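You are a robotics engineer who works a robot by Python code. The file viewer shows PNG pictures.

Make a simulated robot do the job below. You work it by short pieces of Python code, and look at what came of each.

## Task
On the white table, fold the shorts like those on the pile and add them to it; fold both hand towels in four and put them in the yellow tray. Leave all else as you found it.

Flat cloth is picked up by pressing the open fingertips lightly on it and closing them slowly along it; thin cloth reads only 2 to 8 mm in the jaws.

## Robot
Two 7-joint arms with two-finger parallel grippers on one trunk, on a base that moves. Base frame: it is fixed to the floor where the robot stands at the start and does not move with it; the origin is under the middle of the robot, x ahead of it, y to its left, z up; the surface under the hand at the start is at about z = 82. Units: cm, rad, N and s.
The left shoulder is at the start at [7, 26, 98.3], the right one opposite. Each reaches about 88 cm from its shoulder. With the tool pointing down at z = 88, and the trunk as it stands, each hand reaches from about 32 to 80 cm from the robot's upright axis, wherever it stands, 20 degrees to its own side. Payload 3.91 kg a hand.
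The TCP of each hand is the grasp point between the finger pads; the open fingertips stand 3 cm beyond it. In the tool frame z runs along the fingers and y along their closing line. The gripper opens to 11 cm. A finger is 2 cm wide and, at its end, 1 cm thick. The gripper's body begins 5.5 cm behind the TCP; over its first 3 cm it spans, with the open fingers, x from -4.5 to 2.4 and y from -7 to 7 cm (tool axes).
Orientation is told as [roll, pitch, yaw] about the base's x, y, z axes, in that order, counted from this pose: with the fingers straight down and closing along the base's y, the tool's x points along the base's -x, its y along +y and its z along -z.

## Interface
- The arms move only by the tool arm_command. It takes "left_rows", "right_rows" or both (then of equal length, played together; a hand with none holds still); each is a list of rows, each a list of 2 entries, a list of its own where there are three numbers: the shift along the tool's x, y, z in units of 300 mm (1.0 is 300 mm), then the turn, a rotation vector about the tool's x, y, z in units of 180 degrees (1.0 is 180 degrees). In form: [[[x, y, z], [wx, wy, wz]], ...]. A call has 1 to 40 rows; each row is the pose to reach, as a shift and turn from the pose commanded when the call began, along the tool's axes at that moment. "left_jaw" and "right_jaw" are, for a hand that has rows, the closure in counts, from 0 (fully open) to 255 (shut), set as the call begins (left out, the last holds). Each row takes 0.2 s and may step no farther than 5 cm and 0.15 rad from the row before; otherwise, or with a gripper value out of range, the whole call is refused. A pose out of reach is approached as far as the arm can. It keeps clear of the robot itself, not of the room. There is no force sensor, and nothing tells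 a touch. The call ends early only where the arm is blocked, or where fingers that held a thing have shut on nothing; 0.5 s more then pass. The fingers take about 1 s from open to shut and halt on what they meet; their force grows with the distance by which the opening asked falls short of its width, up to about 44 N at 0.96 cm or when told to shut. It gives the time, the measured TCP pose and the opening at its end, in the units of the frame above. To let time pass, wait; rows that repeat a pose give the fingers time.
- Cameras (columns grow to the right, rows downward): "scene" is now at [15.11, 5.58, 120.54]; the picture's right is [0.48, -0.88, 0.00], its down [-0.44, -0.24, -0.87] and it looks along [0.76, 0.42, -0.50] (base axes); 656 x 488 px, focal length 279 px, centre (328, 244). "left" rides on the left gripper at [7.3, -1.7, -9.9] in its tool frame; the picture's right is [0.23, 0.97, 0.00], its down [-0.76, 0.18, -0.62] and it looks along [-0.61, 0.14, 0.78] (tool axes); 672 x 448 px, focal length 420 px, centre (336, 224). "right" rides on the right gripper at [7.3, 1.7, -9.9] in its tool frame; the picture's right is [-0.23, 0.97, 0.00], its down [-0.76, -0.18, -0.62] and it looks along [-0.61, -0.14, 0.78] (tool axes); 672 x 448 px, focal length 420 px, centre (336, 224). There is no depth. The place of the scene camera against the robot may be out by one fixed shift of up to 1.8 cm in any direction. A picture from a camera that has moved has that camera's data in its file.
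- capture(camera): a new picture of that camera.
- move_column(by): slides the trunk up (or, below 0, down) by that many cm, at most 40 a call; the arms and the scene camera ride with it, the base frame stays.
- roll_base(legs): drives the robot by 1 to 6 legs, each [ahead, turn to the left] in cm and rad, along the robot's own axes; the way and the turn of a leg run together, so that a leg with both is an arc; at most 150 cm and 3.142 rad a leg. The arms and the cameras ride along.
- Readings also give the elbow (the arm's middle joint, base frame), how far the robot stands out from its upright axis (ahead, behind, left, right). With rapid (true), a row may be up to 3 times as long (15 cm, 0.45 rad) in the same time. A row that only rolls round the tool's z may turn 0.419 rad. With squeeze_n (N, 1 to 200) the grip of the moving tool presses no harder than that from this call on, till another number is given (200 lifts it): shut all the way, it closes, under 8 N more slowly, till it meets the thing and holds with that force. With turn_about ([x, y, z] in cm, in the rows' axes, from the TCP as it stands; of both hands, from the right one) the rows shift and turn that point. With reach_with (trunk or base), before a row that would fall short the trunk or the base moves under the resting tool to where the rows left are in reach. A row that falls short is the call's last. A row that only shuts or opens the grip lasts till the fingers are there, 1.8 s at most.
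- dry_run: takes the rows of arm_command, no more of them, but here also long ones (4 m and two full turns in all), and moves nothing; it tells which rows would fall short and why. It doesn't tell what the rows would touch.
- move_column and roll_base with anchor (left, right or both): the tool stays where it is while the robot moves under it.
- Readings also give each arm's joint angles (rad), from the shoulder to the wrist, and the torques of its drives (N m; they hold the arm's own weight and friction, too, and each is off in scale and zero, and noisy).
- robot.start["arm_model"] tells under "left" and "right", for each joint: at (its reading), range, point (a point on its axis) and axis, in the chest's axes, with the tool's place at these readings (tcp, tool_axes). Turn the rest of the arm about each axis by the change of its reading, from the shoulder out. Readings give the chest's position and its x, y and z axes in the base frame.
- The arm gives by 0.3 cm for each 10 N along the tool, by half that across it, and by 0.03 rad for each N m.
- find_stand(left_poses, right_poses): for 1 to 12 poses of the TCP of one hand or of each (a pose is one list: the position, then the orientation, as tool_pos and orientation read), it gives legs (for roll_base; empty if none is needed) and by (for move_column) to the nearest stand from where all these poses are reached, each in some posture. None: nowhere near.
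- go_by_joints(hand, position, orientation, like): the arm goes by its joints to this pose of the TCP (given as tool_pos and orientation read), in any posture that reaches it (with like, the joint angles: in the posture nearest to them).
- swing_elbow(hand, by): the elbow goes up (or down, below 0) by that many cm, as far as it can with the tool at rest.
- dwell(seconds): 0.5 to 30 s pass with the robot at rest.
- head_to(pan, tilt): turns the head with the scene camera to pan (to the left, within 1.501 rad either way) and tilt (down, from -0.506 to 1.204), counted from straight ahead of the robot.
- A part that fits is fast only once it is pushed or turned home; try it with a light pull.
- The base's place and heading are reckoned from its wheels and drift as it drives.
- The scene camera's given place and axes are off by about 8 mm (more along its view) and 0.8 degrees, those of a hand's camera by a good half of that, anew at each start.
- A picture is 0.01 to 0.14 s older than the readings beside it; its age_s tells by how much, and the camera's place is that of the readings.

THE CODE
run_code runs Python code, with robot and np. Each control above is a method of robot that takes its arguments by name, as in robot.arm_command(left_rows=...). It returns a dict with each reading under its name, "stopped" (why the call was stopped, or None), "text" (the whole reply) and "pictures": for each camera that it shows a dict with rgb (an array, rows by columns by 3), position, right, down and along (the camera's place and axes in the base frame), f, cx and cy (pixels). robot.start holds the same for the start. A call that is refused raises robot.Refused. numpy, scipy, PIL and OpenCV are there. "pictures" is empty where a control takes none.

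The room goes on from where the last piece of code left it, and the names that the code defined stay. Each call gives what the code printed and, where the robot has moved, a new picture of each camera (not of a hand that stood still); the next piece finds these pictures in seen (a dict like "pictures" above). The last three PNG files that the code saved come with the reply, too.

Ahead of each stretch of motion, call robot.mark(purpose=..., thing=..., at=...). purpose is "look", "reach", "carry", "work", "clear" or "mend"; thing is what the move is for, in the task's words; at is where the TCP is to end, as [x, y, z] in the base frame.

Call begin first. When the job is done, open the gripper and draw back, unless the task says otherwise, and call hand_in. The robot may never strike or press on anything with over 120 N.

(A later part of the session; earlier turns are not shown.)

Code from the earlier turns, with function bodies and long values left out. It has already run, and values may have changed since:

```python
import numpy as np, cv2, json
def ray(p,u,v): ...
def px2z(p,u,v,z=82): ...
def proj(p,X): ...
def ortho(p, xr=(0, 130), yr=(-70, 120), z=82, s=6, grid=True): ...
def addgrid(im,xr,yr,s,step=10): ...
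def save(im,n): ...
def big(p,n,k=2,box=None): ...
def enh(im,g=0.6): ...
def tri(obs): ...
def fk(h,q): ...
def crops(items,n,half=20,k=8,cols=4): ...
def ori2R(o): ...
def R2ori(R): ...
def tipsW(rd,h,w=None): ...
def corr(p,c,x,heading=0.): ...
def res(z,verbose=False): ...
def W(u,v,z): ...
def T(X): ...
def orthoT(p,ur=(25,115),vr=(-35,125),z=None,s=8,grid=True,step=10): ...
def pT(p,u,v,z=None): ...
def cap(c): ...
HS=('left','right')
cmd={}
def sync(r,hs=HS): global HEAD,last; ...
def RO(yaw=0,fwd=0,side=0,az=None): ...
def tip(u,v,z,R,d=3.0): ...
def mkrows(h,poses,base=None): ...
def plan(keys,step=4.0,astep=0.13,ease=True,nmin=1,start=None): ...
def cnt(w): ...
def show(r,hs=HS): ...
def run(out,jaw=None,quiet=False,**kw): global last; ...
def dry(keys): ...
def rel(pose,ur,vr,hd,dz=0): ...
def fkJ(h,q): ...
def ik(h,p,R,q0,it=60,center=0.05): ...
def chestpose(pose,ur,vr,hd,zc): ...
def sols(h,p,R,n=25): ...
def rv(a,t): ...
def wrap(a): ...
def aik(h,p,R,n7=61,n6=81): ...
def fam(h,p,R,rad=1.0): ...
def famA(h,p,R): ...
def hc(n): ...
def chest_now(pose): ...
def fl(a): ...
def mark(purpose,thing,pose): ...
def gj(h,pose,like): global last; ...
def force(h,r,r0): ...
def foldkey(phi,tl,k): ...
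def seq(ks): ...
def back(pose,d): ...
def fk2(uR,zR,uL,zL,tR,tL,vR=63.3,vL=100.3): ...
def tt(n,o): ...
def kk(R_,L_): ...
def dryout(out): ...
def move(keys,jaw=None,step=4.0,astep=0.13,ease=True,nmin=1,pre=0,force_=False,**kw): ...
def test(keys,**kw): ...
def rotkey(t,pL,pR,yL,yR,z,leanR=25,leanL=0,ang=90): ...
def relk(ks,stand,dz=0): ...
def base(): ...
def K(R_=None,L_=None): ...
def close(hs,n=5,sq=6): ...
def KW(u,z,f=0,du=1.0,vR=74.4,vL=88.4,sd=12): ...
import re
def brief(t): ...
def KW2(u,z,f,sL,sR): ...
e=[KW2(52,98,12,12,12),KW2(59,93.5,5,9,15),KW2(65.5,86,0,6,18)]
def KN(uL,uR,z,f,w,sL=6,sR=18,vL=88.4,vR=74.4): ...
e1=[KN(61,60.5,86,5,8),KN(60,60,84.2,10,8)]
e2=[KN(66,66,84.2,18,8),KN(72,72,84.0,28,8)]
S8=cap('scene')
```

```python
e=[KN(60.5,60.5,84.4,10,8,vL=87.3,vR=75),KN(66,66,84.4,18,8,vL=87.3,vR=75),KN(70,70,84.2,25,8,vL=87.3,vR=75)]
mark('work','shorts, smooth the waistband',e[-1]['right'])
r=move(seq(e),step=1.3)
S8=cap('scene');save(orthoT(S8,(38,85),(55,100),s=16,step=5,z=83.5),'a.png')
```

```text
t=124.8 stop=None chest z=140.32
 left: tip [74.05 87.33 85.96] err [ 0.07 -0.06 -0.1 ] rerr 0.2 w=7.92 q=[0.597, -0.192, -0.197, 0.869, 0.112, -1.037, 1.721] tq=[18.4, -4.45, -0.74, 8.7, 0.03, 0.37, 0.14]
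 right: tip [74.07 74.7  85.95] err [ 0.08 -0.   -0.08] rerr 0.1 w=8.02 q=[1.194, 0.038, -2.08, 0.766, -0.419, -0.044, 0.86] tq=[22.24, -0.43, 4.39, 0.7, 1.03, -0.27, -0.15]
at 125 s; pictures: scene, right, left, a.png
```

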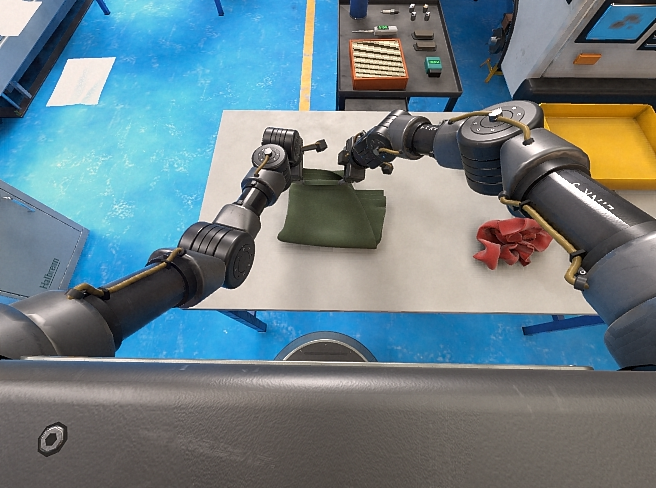

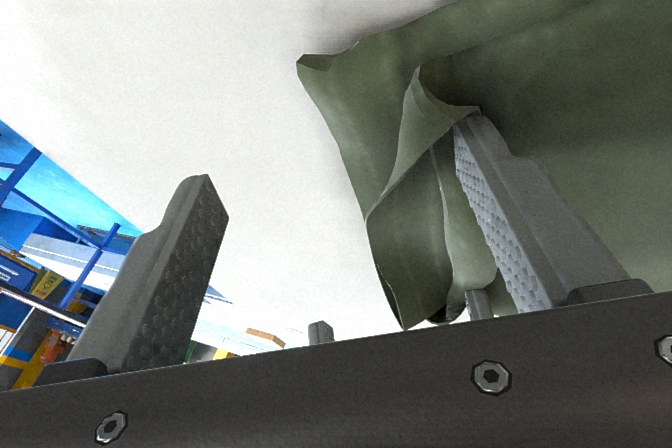

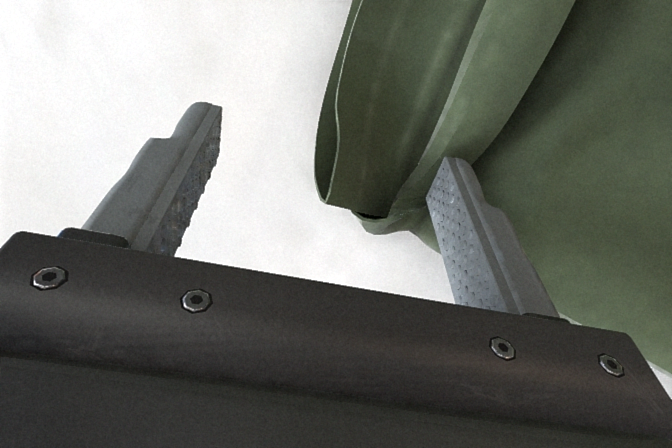

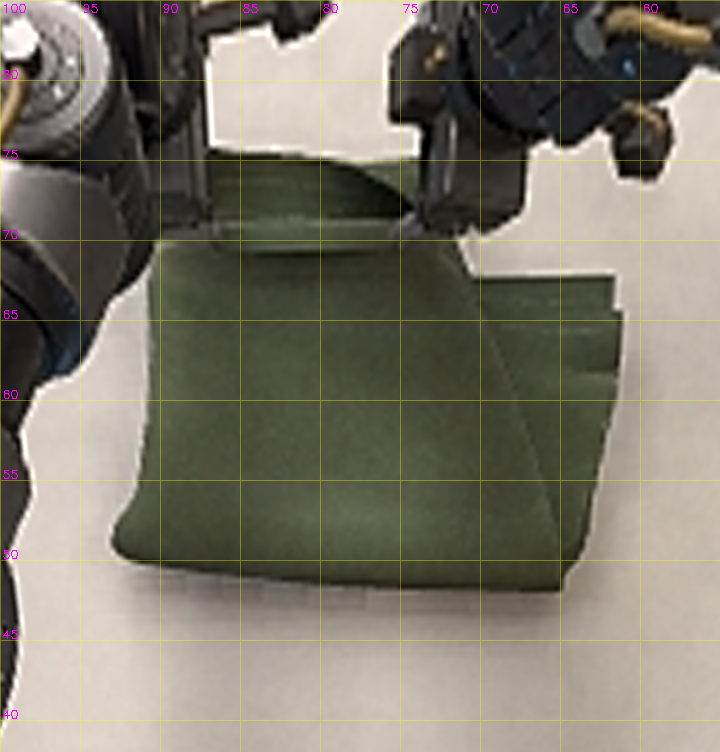

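```python
for f,w,ue in((35,8,76),(35,4,76.5),(40,4,76.5),(40,2,77)):
    e=[KN(73.3,73.3,83.9,(25+f)/2,(8+w)/2,vL=87.3,vR=75),KN(ue,ue,83.6,f,w,vL=87.3,vR=75)]
    t=dryout(plan(seq(e),step=1.2));print(f,w,brief(t))
    if 'every' in t: break
r=move(seq(e),step=1.2,jaw={'left':w,'right':w})
S8=cap('scene');save(orthoT(S8,(38,85),(55,100),s=16,step=5,z=83.5),'a.png')
```

```text
35 8 OK
t=126.6 stop=None chest z=140.32
 left: tip [79.63 87.32 86.01] err [ 0.05 -0.11 -0.1 ] rerr 0.5 w=7.92 q=[0.744, -0.204, -0.18, 0.536, 0.101, -0.686, 1.74] tq=[20.48, -5.07, -0.42, 8.65, 0.01, 0.4, 0.12]
 right: tip [79.64 74.61 86.02] err [ 0.04  0.02 -0.05] rerr 0.3 w=8.02 q=[1.093, -0.098, -2.107, 0.37, -0.269, 0.052, 0.763] tq=[23.04, -1.81, 2.78, -0.97, 1.31, -0.22, -0.11]
at 127 s; pictures: scene, right, left, a.png
```

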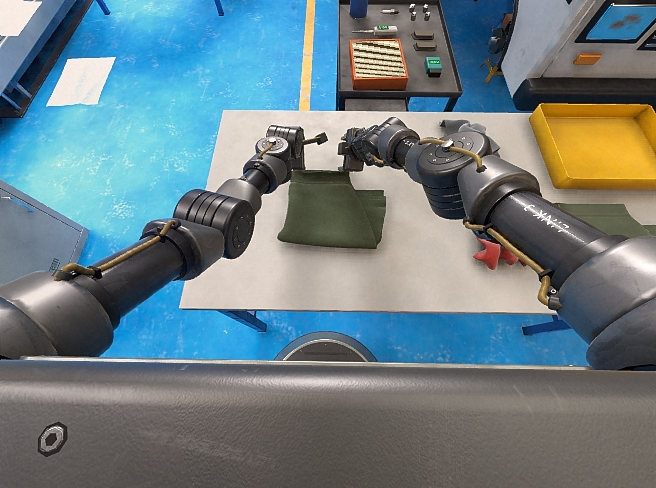

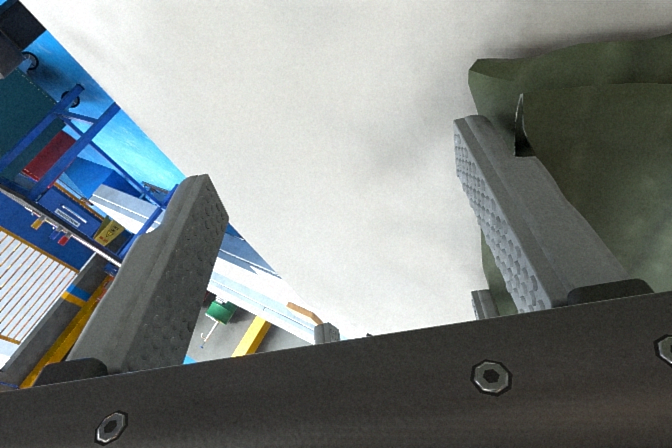

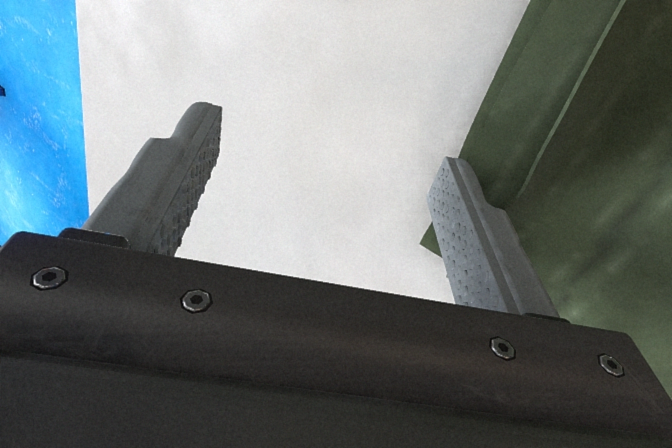

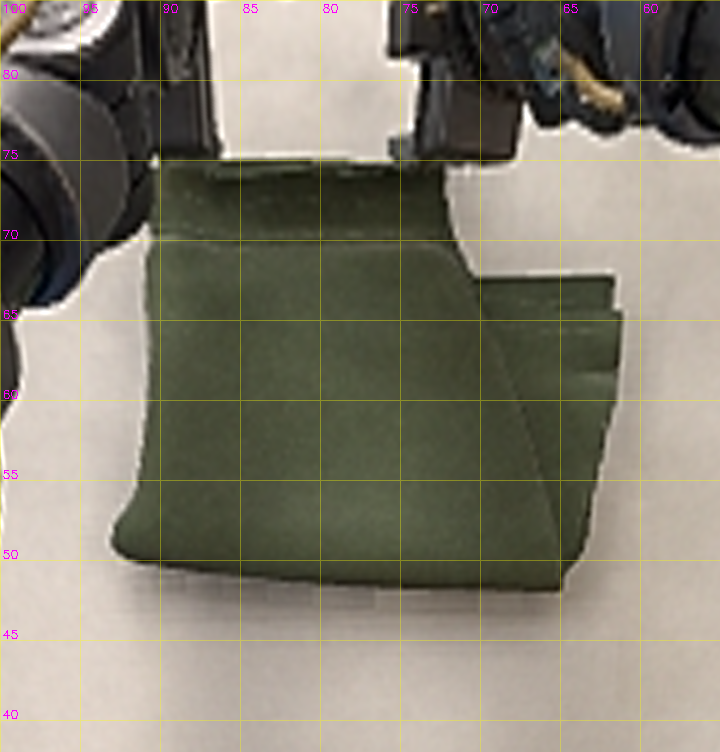

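```python
ks=[K((78,73,90,90,30,18),(78,89,90,90,30,-6)),K((63,70,92,90,10,14),(63,90,92,90,10,-6)),K((52,68.5,90,90,0,10),(53.5,88.5,90,90,0,-6))]
nx=[K((52.7,68.8,83.3,90,0,8),(54,88,83.3,90,0,-6)),K((53,68.8,92,90,8,8),(54,88,92,90,8,-6)),K((55,68.8,106,90,25,8),(56,88,106,90,25,-6))]
print(brief(dryout(plan(seq(ks+nx)))))
mark('reach','folded shorts, fold edge',nx[0]['right'])
r=move(seq(ks),jaw={'left':7.5,'right':7.5},step=[2.5,4,3])
S8=cap('scene');R8=cap('right');L8=cap('left')
save(np.hstack([orthoT(c,(40,82),(56,98),s=11,step=5,z=84) for c in(S8,L8,R8)]),'a.png')
```

```text
left : row 10, 11 (row 10: the arm would meet the robot's body; short by 1.2 cm and 0.0 rad
t=129.4 stop=None chest z=140.34
 left: tip [53.6  88.46 89.95] err [ 0.11 -0.05 -0.05] rerr 0.3 w=7.51 q=[0.264, -0.145, -0.284, 1.599, 0.131, -1.866, 1.759] tq=[13.03, -5.42, -0.72, 7.93, -0.08, -0.02, 0.06]
 right: tip [52.09 68.42 89.91] err [ 0.08 -0.08 -0.09] rerr 0.2 w=7.51 q=[1.367, 0.316, -2.063, 1.627, -0.852, -0.175, 1.264] tq=[19.75, -0.36, 6.41, 2.72, 0.34, 0.05, -0.14]
at 129 s; pictures: scene, right, left, a.png
```

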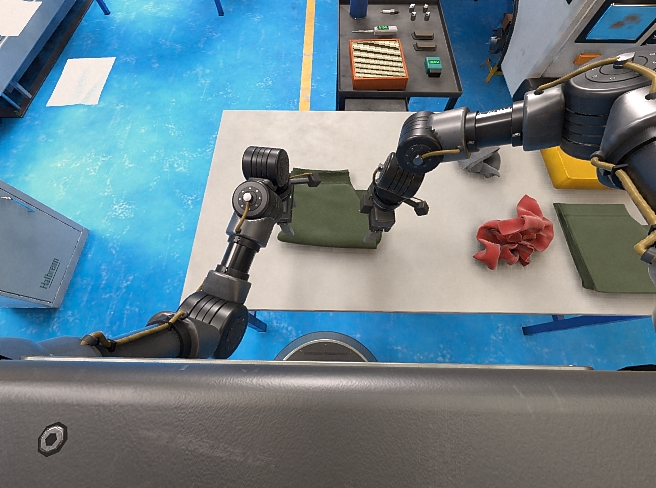

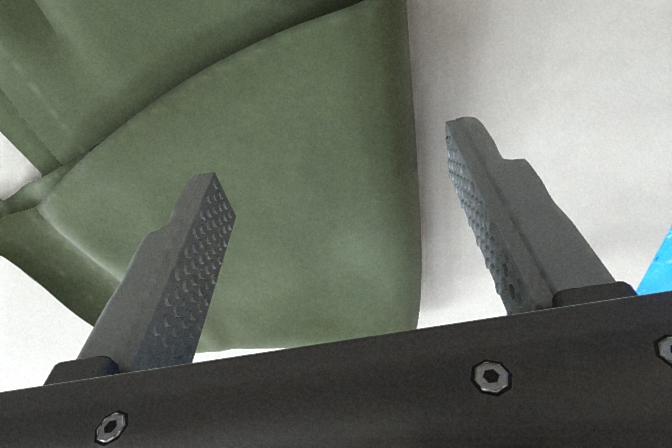

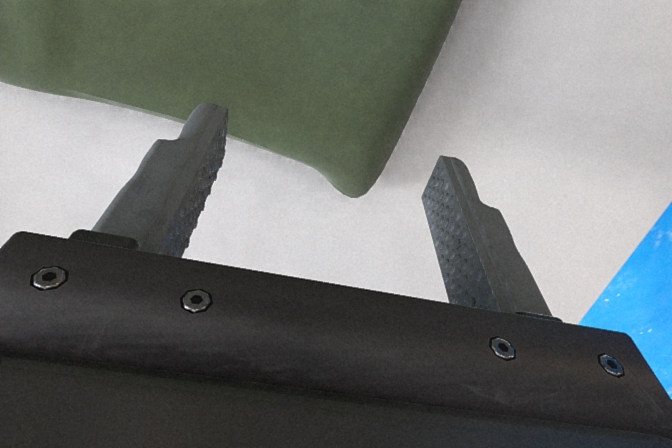

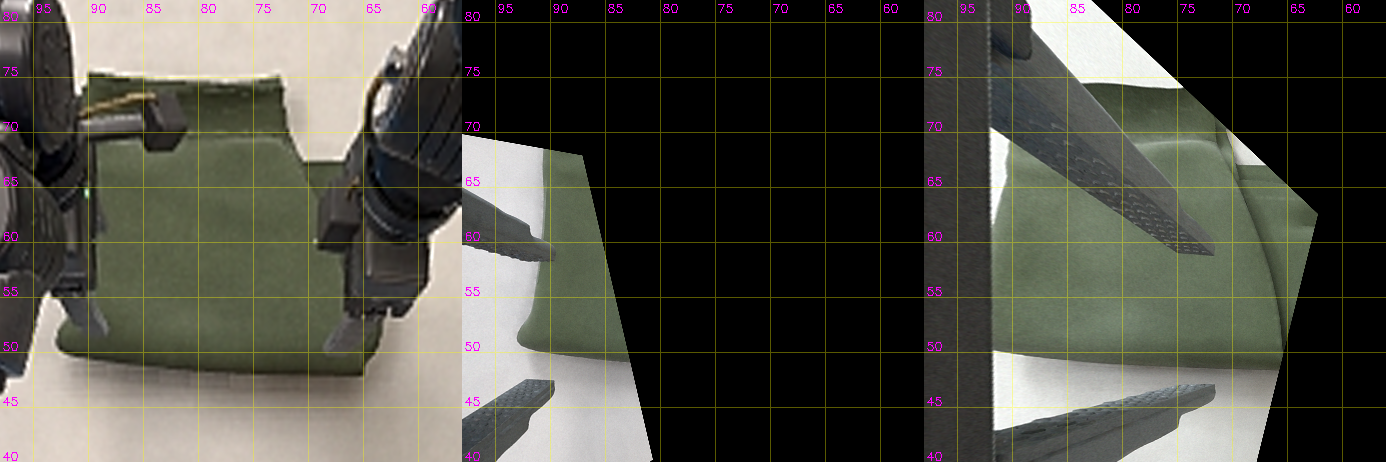

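```python
for sL,vL in((0,88),(4,88),(0,88.6),(6,88)):
    g=K((54.1,69.5,83.25,90,0,6),(55.3,vL,83.2,90,0,sL))
    ks=[K((54.1,69.5,86,90,0,6),(55.3,vL,86,90,0,sL)),g]
    t=dryout(plan(seq(ks),step=[2,0.9]));print(sL,vL,brief(t))
    if 'every' in t: break
r=move(seq(ks),step=[2,0.9])
```

```text
0 88 OK
t=131.2 stop=None chest z=140.43
 left: tip [55.38 87.95 83.3 ] err [ 0.08 -0.04  0.1 ] rerr 0.1 w=7.51 q=[0.323, -0.126, -0.386, 1.306, 0.145, -1.653, 1.833] tq=[12.31, -5.29, -0.23, 7.19, 0.01, -0.07, 0.1]
 right: tip [54.18 69.51 83.31] err [ 0.09 -0.01  0.06] rerr 0.5 w=7.51 q=[1.258, 0.169, -2.126, 1.312, -0.81, -0.108, 1.168] tq=[19.0, 0.61, 4.38, 1.89, -0.08, -0.19, -0.17]
at 131 s; pictures: scene, right, left
```

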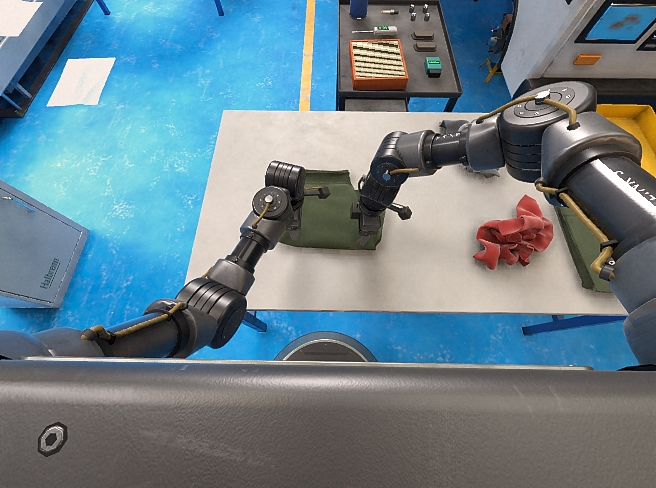

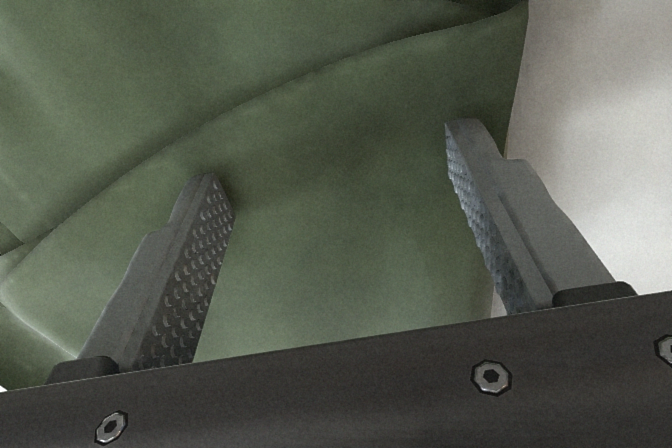

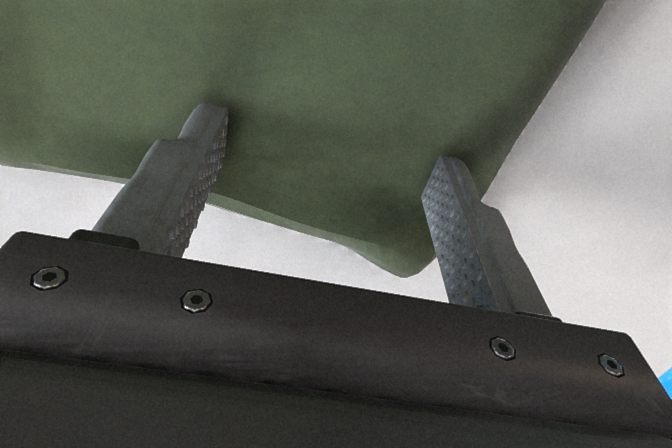

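```python
g=K((54.1,69.5,83.1,90,0,6),(55.3,88,83.08,90,0,0))
mark('work','folded shorts, pinch the fold edge',g['right'])
r=run({h:[g[h]]*4 for h in HS},jaw={h:0 for h in HS},squeeze_n=7)
```

```text
t=133.1 stop=None chest z=140.42
 left: tip [55.34 87.9  83.15] err [ 0.05 -0.09  0.07] rerr 0.5 w=5.27 q=[0.325, -0.129, -0.379, 1.297, 0.141, -1.649, 1.826] tq=[13.25, -5.56, -0.32, 7.31, 0.07, 0.08, 0.13]
 right: tip [54.1  69.47 83.13] err [ 0.   -0.03  0.03] rerr 0.1 w=5.3 q=[1.255, 0.166, -2.126, 1.307, -0.813, -0.11, 1.166] tq=[18.94, -0.56, 5.13, 2.21, 0.02, -0.2, -0.13]
at 133 s; pictures: scene, right, left
```

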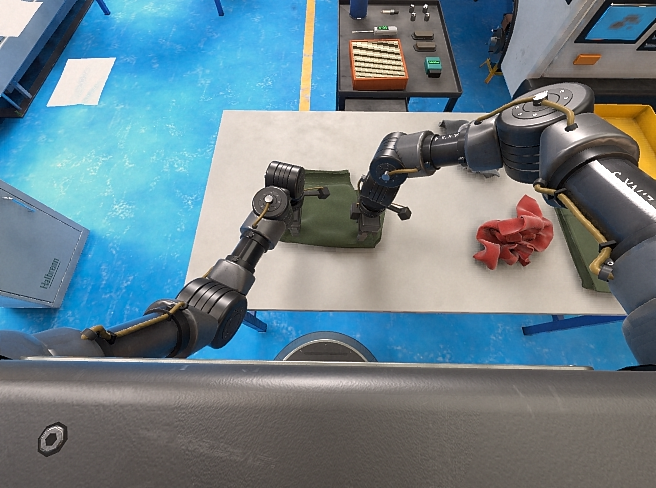

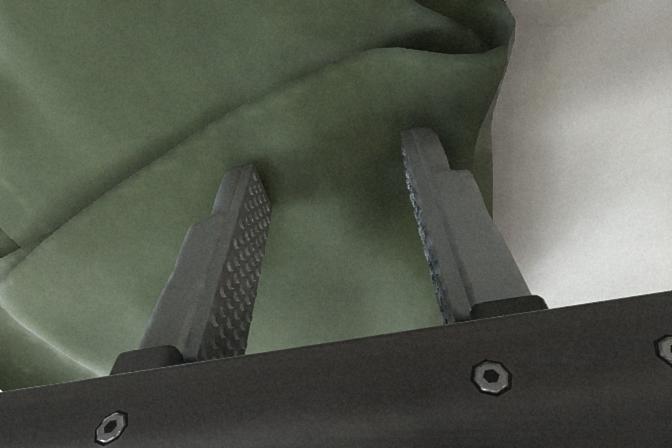

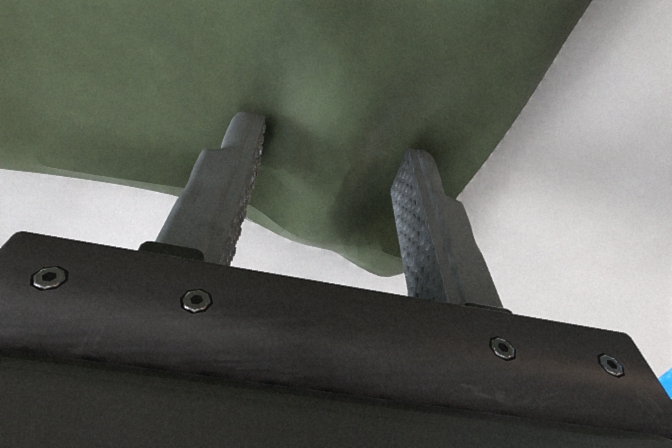

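```python
g=K((54.1,69.5,82.88,90,0,6),(55.3,88,82.88,90,0,0))
r=run({h:[g[h]]*4 for h in HS})
```

```text
t=137.6 stop=None chest z=140.42
 left: tip [55.37 87.89 83.12] err [ 0.08 -0.09  0.24] rerr 0.4 w=1.73 q=[0.326, -0.129, -0.38, 1.293, 0.148, -1.646, 1.827] tq=[11.77, -4.52, -0.36, 6.24, 0.03, 0.01, 0.15]
 right: tip [54.19 69.51 83.03] err [ 0.09 -0.    0.15] rerr 0.3 w=1.67 q=[1.251, 0.166, -2.122, 1.302, -0.81, -0.112, 1.159] tq=[17.9, -0.29, 4.31, 2.43, 0.06, 0.02, -0.1]
at 138 s; pictures: scene, right, left
```

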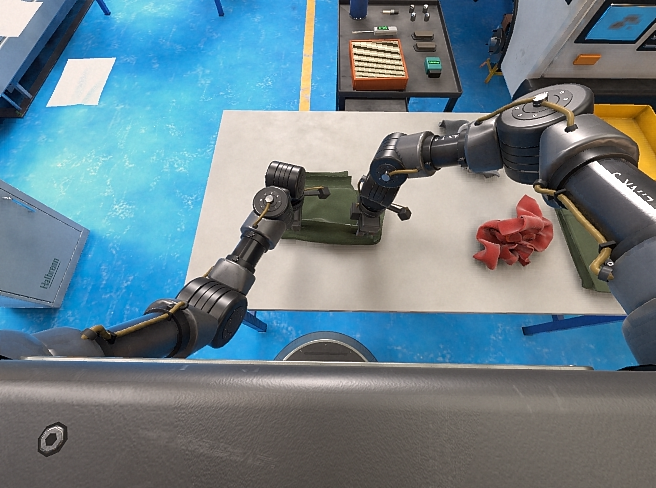

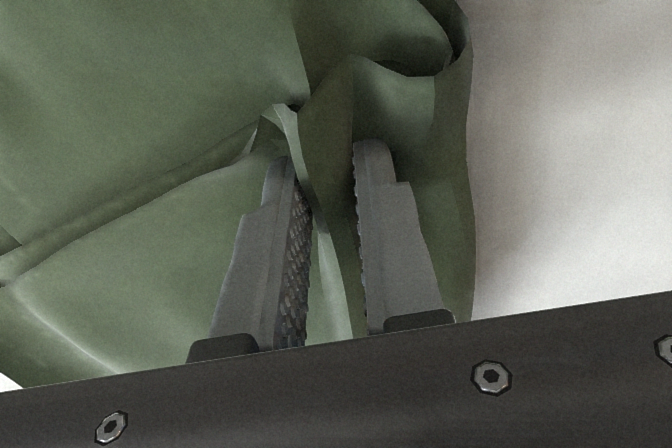

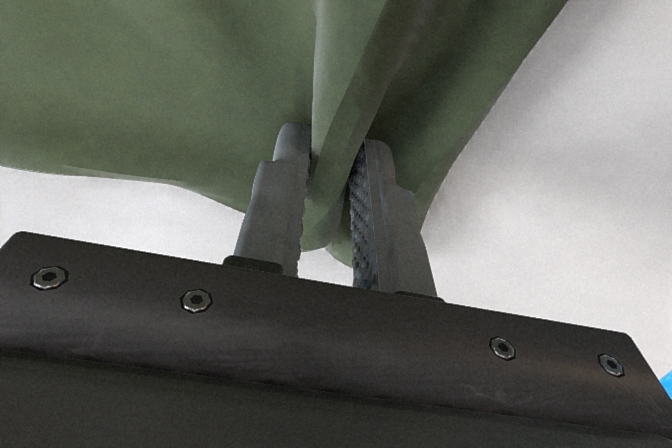

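```python
mark('carry','folded shorts',tip(44,-3,86,RO(90,0,0)))
r=run({h:[cmd[h]] for h in HS},jaw={'left':0,'right':0},squeeze_n=14,quiet=True)
r=move(seq([K((55,69.5,90.5,90,3,6),(56.2,88,90.5,90,3,0))]),step=2)
S8=cap('scene');big(S8,'a.png',6,(250,150,430,290))
```

```text
t=140.6 stop=None chest z=140.31
 left: tip [56.31 87.97 90.48] err [ 0.11 -0.02 -0.02] rerr 0.1 w=0.99 q=[0.351, -0.094, -0.435, 1.522, 0.169, -1.834, 1.85] tq=[14.66, -5.76, 0.33, 8.03, -0.01, 0.01, 0.12]
 right: tip [55.09 69.44 90.42] err [ 0.11 -0.05 -0.08] rerr 0.3 w=1.46 q=[1.4, 0.222, -2.08, 1.529, -0.904, -0.164, 1.29] tq=[20.88, -0.34, 6.1, 2.4, 0.15, -0.02, -0.16]
at 141 s; pictures: scene, right, left, a.png
```

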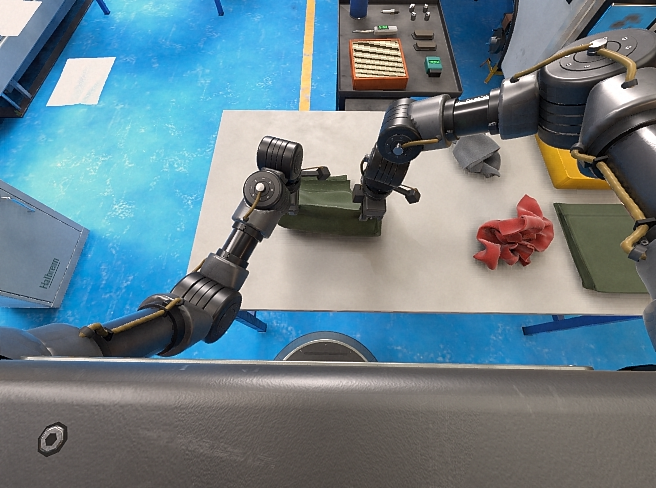

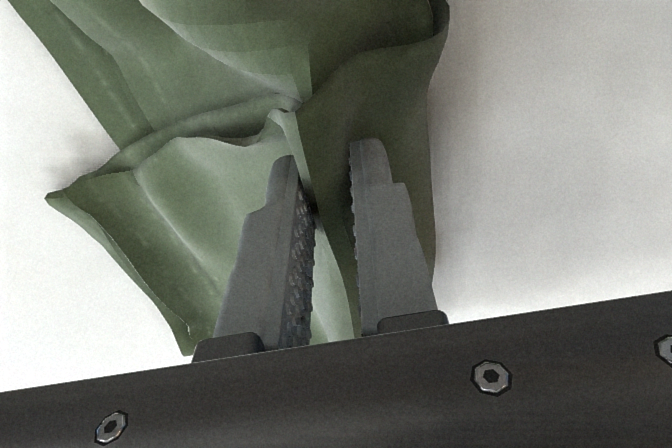

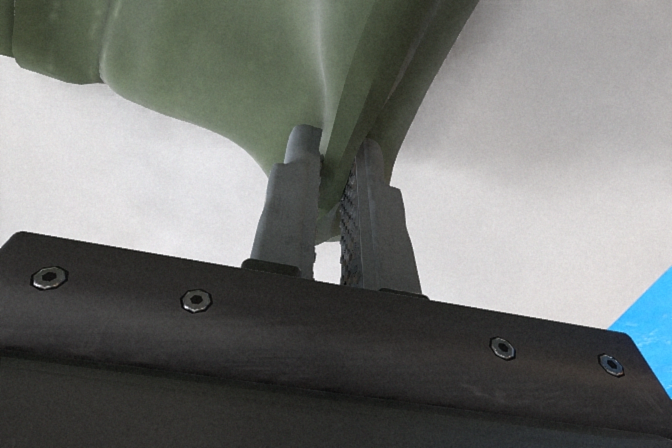

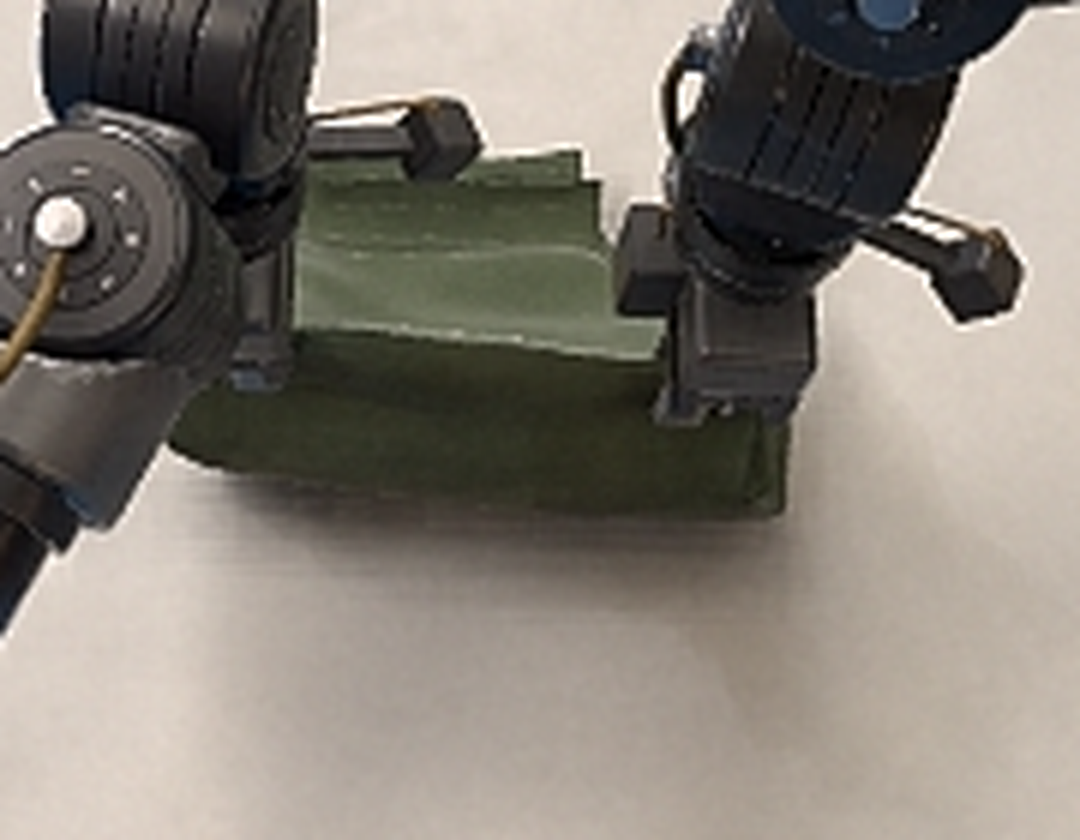

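```python
ks=[K((56,69.5,98,90,14,8),(56.6,88,98,90,14,-4)),K((56,69.5,107,90,28,8),(56,88,107,90,28,-6))]
r=move(seq(ks),step=2.5)
S8=cap('scene');big(S8,'a.png',6,(250,130,430,290))
```

```text
t=143.6 stop=None chest z=140.24
 left: tip [ 56.12  88.03 106.95] err [ 0.13  0.03 -0.04] rerr 0.3 w=0.95 q=[0.368, 0.045, -0.578, 2.115, 0.157, -1.941, 2.028] tq=[13.49, -3.33, 1.21, 7.34, 0.04, 0.44, 0.18]
 right: tip [ 56.06  69.51 106.93] err [ 0.07  0.01 -0.07] rerr 0.3 w=1.43 q=[1.7, 0.281, -2.025, 2.107, -1.101, -0.604, 1.761] tq=[19.23, 1.26, 6.25, 1.95, 0.0, -0.72, -0.13]
at 145 s; pictures: scene, right, left, a.png
```

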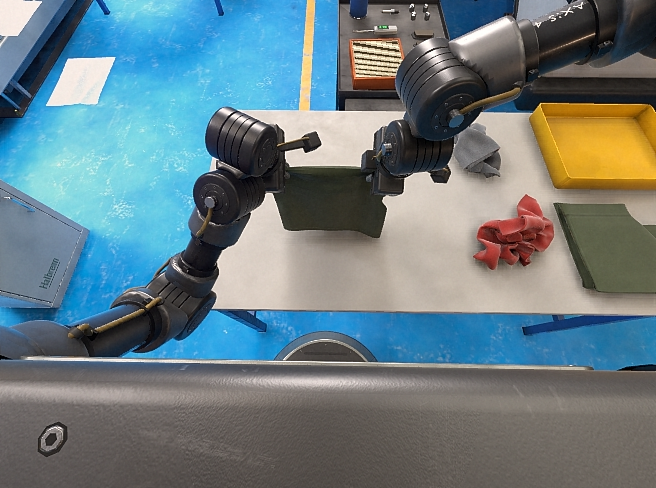

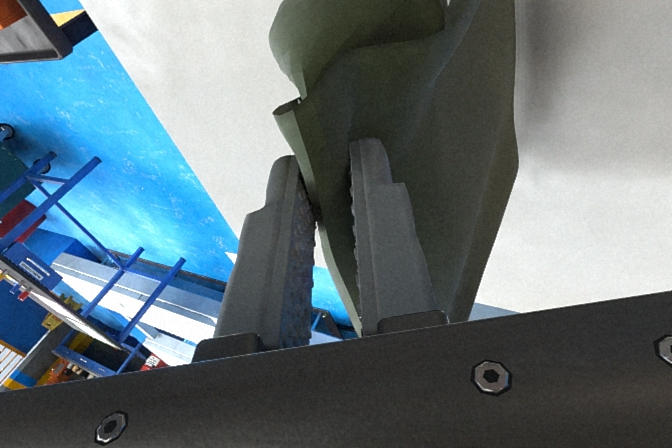

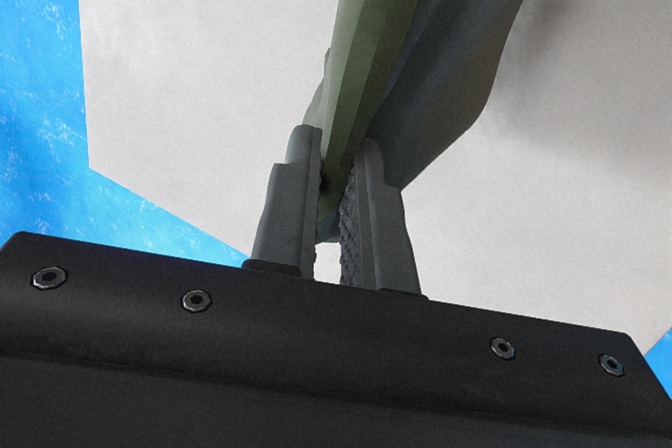

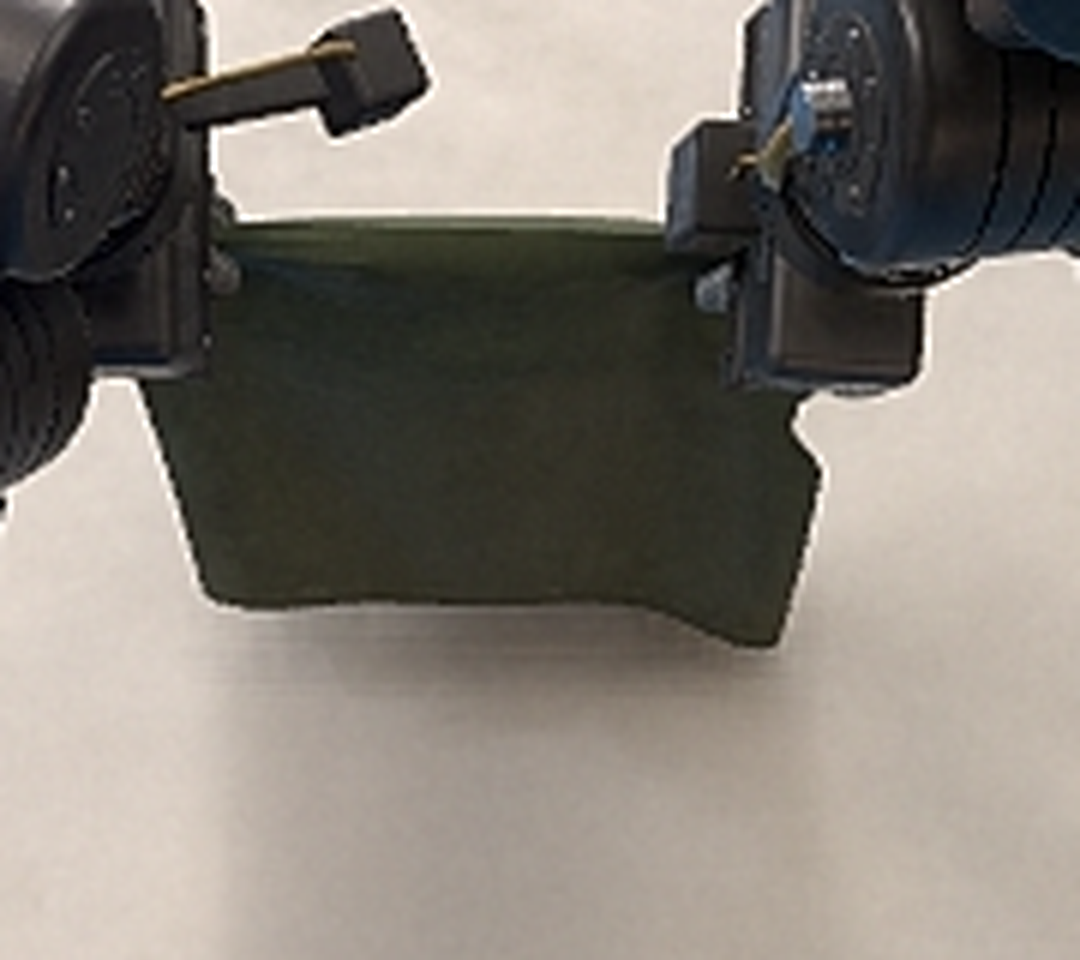

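```python
def KP(u,z,f,sR=8,sL=-4,du=0): return K((u-du/2,69.5,z,90,f,sR),(u+du/2,88,z,90,f,sL))
for u0,f0 in((40,35),(44,30),(42,40)):
  for sL in(0,4):
    ks=[KP(u0+4,109,f0,sL=-6),KP(u0,107,f0,sL=-6),KP(u0+7,102,25,sL=-5),KP(58,93.5,12,sL=sL-2),KP(66,85.5,0,sL=sL)]
    print(u0,f0,sL,brief(dryout(plan(seq(ks),step=3))))
```

```text
40 35 0 left : row 5, 6, 7, 18 (row 5: joint 4, 6 at its end ; short by 0.9 cm and 0.0 rad | right : row 5, 6, 7 (row 5: the arm would meet the robot's body; short by 2.1 cm and 0.017 rad
40 35 4 left : row 5, 6, 7, 18 (row 5: joint 4, 6 at its end ; short by 0.9 cm and 0.0 rad | right : row 5, 6, 7 (row 5: the arm would meet the robot's body; short by 2.1 cm and 0.017 rad
44 30 0 left : row 2, 3, 4, 15 (row 2: joint 6 at its end ; short by 0.9 cm and 0.0 rad
44 30 4 left : row 2, 3, 4, 15 (row 2: joint 6 at its end ; short by 0.9 cm and 0.0 rad
42 40 0 left : row 5, 6 (row 5: joint 4, 6 at its end ; short by 0.7 cm and 0.0 rad | right : row 5, 6 (row 5: joint 2, 4, 7 at its end ; short by 3.4 cm and 0.017 rad
42 40 4 left : row 5, 6 (row 5: joint 4, 6 at its end ; short by 0.7 cm and 0.0 rad | right : row 5, 6 (row 5: joint 2, 4, 7 at its end ; short by 3.4 cm and 0.017 rad
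at 147 s; pictures: scene
```

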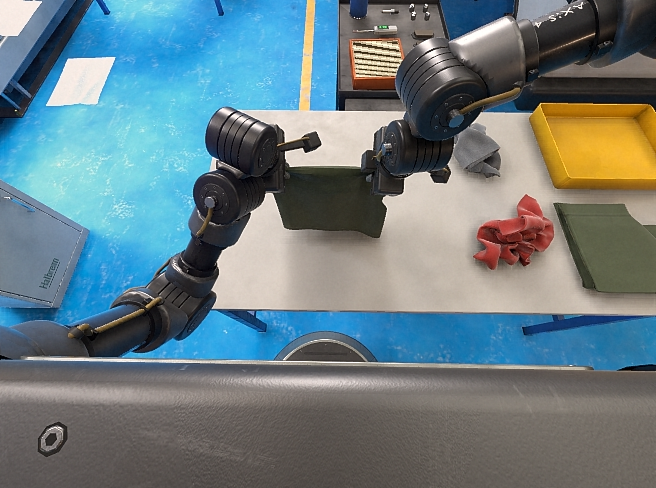

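```python
R9=cap('right');L9=cap('left');S9=cap('scene')
tt('inner hem S-L',[(S9,284,229),(L9,490,92)])
tt('inner hem S-L b',[(S9,284,229),(L9,472,126)])
tt('inner hem S-R',[(S9,284,229),(R9,518,165)])
tt('L-R',[(L9,472,126),(R9,518,165)])
tt('L-R b',[(L9,490,92),(R9,518,165)])
tt('L-R c',[(L9,490,92),(R9,513,130)])
for c in(R9,L9): print(T(c['position']).round(1))
for u in(50,53,56,59):
    o=T(S9['position']);d=T(ray(S9,320,230.5));print(u,(o+d*(u-o[0])/d[0]).round(1))
save(np.hstack([enh(R9['rgb'],0.55),enh(L9['rgb'],0.55)]),'a.png')
```

```text
inner hem S-L [53.35 89.46 84.36] [[6.0, 0.3], [-9.0, 21.3]]
inner hem S-L b [53.67 91.05 83.73] [[0.8, 0.2], [-1.7, 2.7]]
inner hem S-R [54.38 91.44 80.99] [[1.0, 2.2], [-6.6, 3.9]]
L-R [53.9  91.7  80.02] [[-0.1, -0.1], [0.1, 0.0]]
L-R b [53.33 87.7  84.6 ] [[0.6, 0.3], [-0.6, -0.1]]
L-R c [54.29 88.63 78.4 ] [[-4.9, -2.7], [5.3, 0.7]]
[ 49.   60.7 115.6]
[ 51.   81.9 120.2]
50 [50.  80.7 90.6]
53 [53.  80.9 84.6]
56 [56.  81.1 78.5]
59 [59.  81.3 72.5]
at 147 s; pictures: a.png
```

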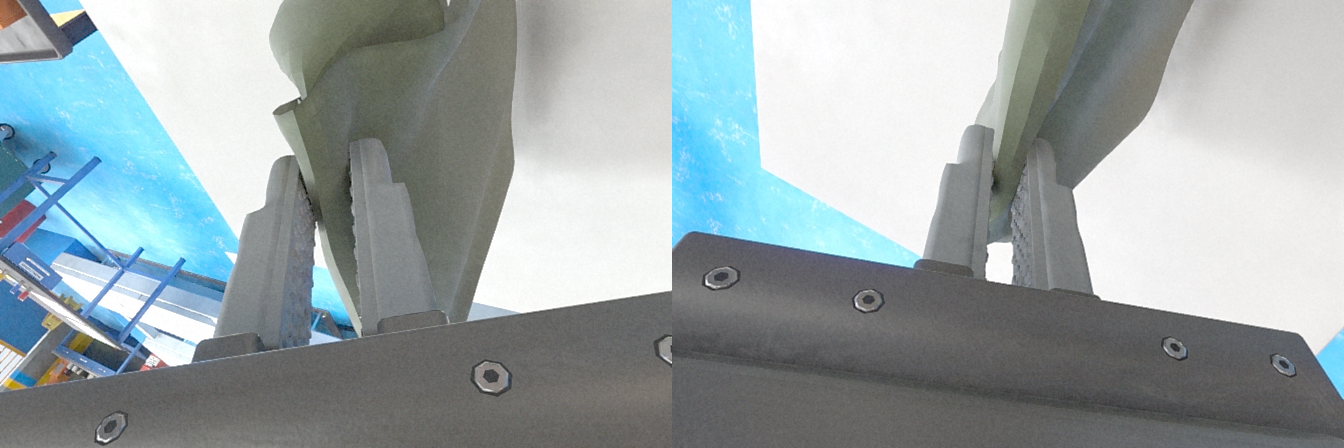

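```python
best=None
for u0,f0 in((45,38),(46,36),(47,38),(48,36)):
    ks=[KP(52,109,f0,sL=-6),KP(u0,108.7,f0,sL=-6),KP(u0+8,104,30,sL=-5),KP(64,95,18,sL=0),KP(70.5,85.3,10,sL=3)]
    t=dryout(plan(seq(ks),step=3));print(u0,f0,brief(t))
    if 'every' in t: best=ks;break
if best:
    mark('mend','folded shorts, lay down to pinch anew',best[-1]['right'])
    r=move(seq(best),step=3)
    S8=cap('scene');save(orthoT(S8,(35,85),(55,100),s=16,step=5,z=83.5),'a.png')
```

```text
45 38 right : row 4, 5 (row 4: joint 2, 4 at its end ; short by 1.1 cm and 0.0 rad
46 36 OK
t=151.5 stop=None chest z=140.31
 left: tip [70.49 88.   85.24] err [-0.01 -0.01 -0.06] rerr 0.2 w=0.95 q=[0.714, -0.188, -0.349, 0.7, 0.086, -1.288, 1.876] tq=[19.86, -5.32, 0.0, 7.42, 0.2, 0.12, 0.13]
 right: tip [70.6  69.51 85.27] err [ 0.11  0.01 -0.03] rerr 0.3 w=1.29 q=[1.255, -0.033, -2.222, 0.639, -0.688, 0.225, 0.932] tq=[22.54, -1.24, 2.68, -1.07, 0.36, -0.14, -0.11]
at 152 s; pictures: scene, right, left, a.png
```

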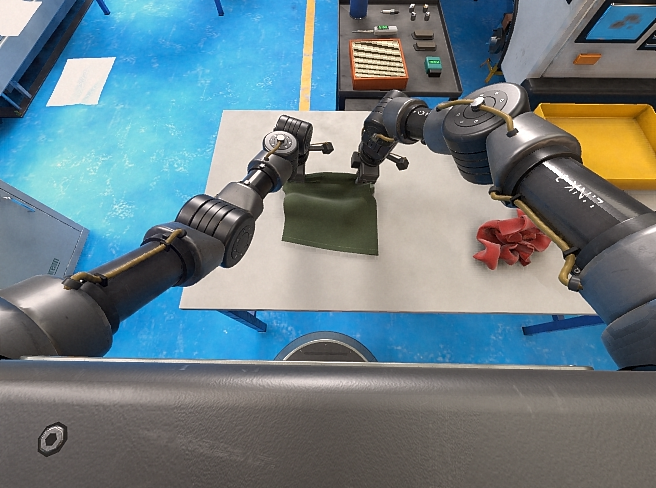

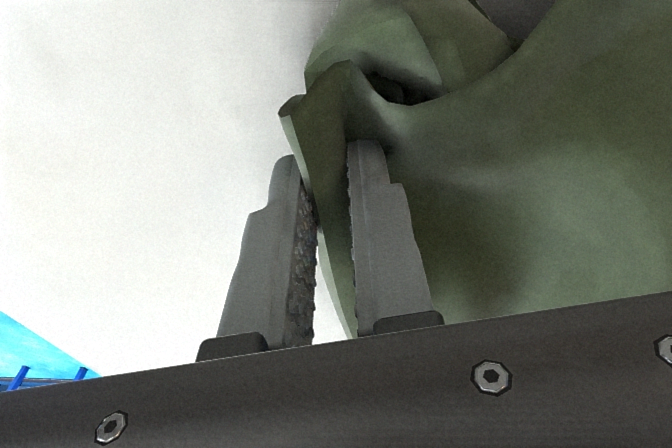

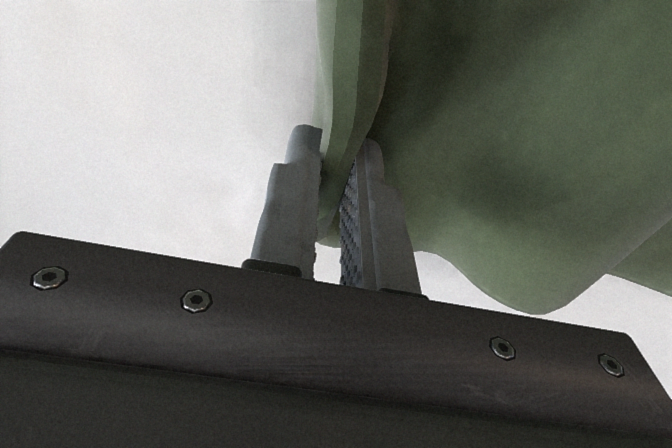

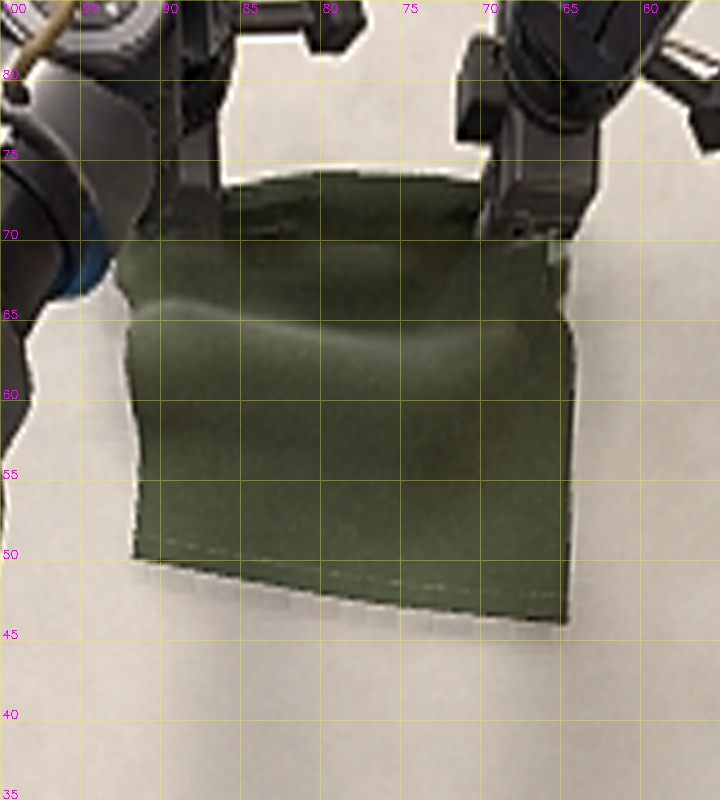

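```python
ks=[KP(72,85.2,12,sL=3),KP(75,85.2,18,sL=3),KP(76,88.5,18,sL=2),KP(69,90.5,8,sL=1)]
print(brief(dryout(plan(seq(ks),step=1.5))))
r=move(seq(ks),jaw={'left':5,'right':5},step=[1,1.5,2,2.5],pre=1,squeeze_n=200)
S8=cap('scene');R8=cap('right');L8=cap('left')
save(np.hstack([orthoT(c,(40,82),(56,98),s=11,step=5,z=84) for c in(S8,L8,R8)]),'a.png')
```

```text
OK
t=154.7 stop=None chest z=140.32
 left: tip [69.04 87.98 90.4 ] err [ 0.04 -0.01 -0.1 ] rerr 0.2 w=4.96 q=[0.646, -0.173, -0.316, 1.0, 0.117, -1.536, 1.812] tq=[19.78, -5.16, -0.01, 8.24, 0.08, 0.1, 0.14]
 right: tip [69.08 69.47 90.48] err [ 0.08 -0.03 -0.02] rerr 0.2 w=5.0 q=[1.37, 0.077, -2.094, 0.922, -0.819, 0.115, 0.969] tq=[23.11, -1.06, 4.62, -0.07, 0.29, -0.01, -0.13]
at 155 s; pictures: scene, right, left, a.png
```

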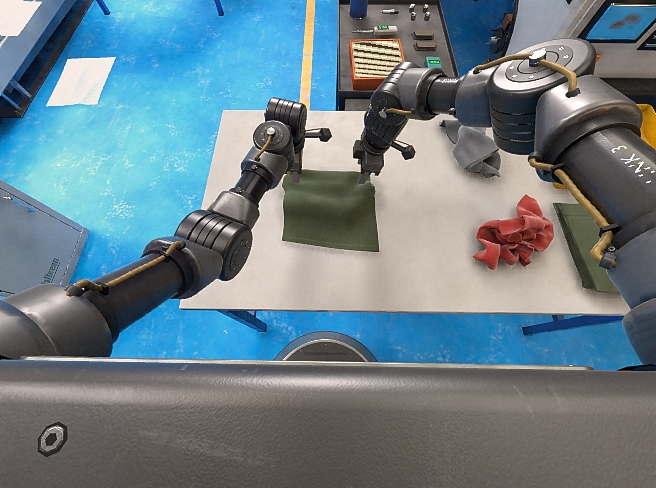

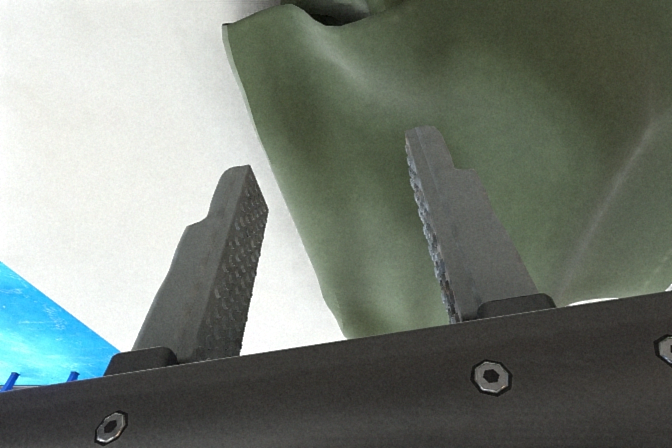

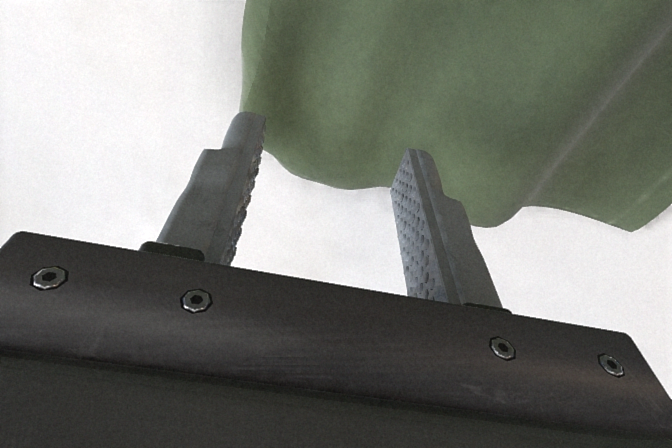

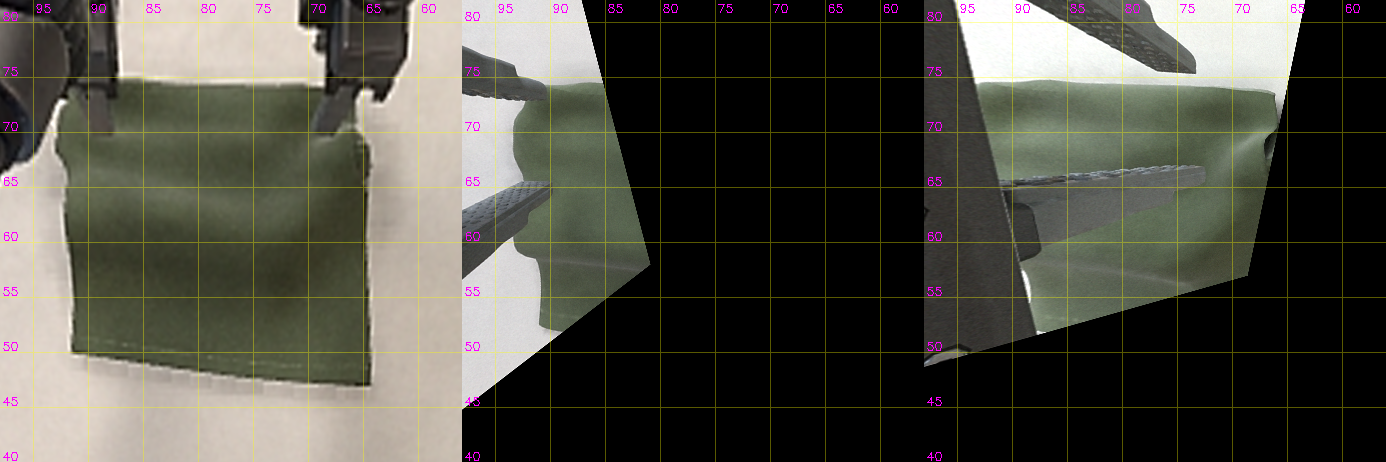

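```python
def KQ(z,f=0): return K((68.0,69.8,z,90,f,6),(69.0,88,z,90,f,2))
for dz,du in((0,0),(-3,0),(-5,0),(0,4)):
    print(dz,du,brief(dryout(plan(seq(relk([KQ(88),KQ(83)],(5.1+du,78.9,0.1),dz)),step=2))))
```

```text
0 0 left : row 5 (row 5: the arm is stretched; short by 0.9 cm and 0.0 rad
-3 0 OK
-5 0 OK
0 4 OK
at 155 s; pictures: scene
```

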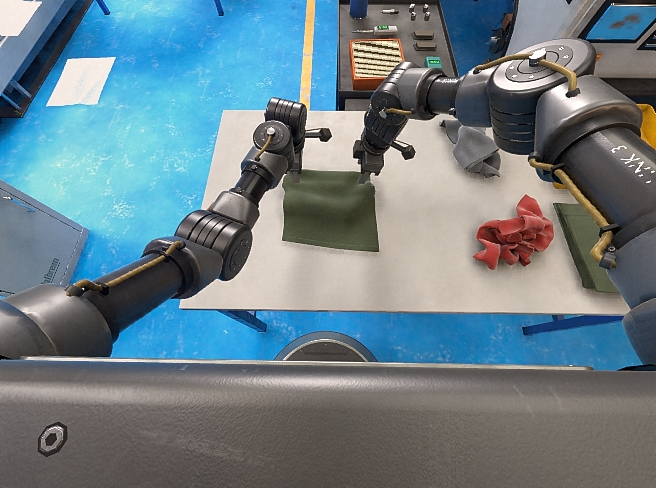

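```python
mark('reach','folded shorts, fold line',KQ(83)['right'])
r=move(seq([KQ(90.5)]),jaw={'left':7,'right':7},step=2)
r=robot.move_column(by=-3.5);sync(r)
r=move(seq([KQ(84.5),KQ(83.15)]),step=[1.3,0.7])
```

```text
t=155.5 stop=None chest z=140.31
 left: tip [69.01 88.02 90.43] err [ 0.02  0.02 -0.07] rerr 0.3 w=6.97 q=[0.77, -0.209, -0.26, 0.766, 0.103, -1.573, 1.798] tq=[20.82, -5.25, -0.58, 7.96, 0.13, -0.1, 0.19]
 right: tip [68.07 69.87 90.48] err [ 0.07  0.07 -0.02] rerr 0.0 w=7.0 q=[1.354, -0.054, -2.169, 0.665, -0.93, 0.363, 0.899] tq=[22.96, -1.03, 2.64, -1.0, 0.09, -0.01, -0.09]
t=157.9 stop=None chest z=136.8
 left: tip [68.97 87.98 83.3 ] err [-0.02 -0.02  0.15] rerr 0.3 w=6.97 q=[0.808, -0.218, -0.241, 0.567, 0.047, -1.414, 1.845] tq=[18.28, -4.44, -0.14, 6.7, 0.05, -0.04, 0.07]
 right: tip [68.09 69.86 83.33] err [0.08 0.06 0.18] rerr 0.2 w=7.0 q=[1.255, -0.145, -2.304, 0.44, -0.852, 0.494, 0.885] tq=[20.32, -0.55, 1.35, -0.99, -0.04, -0.2, -0.12]
at 158 s; pictures: scene, right, left
```

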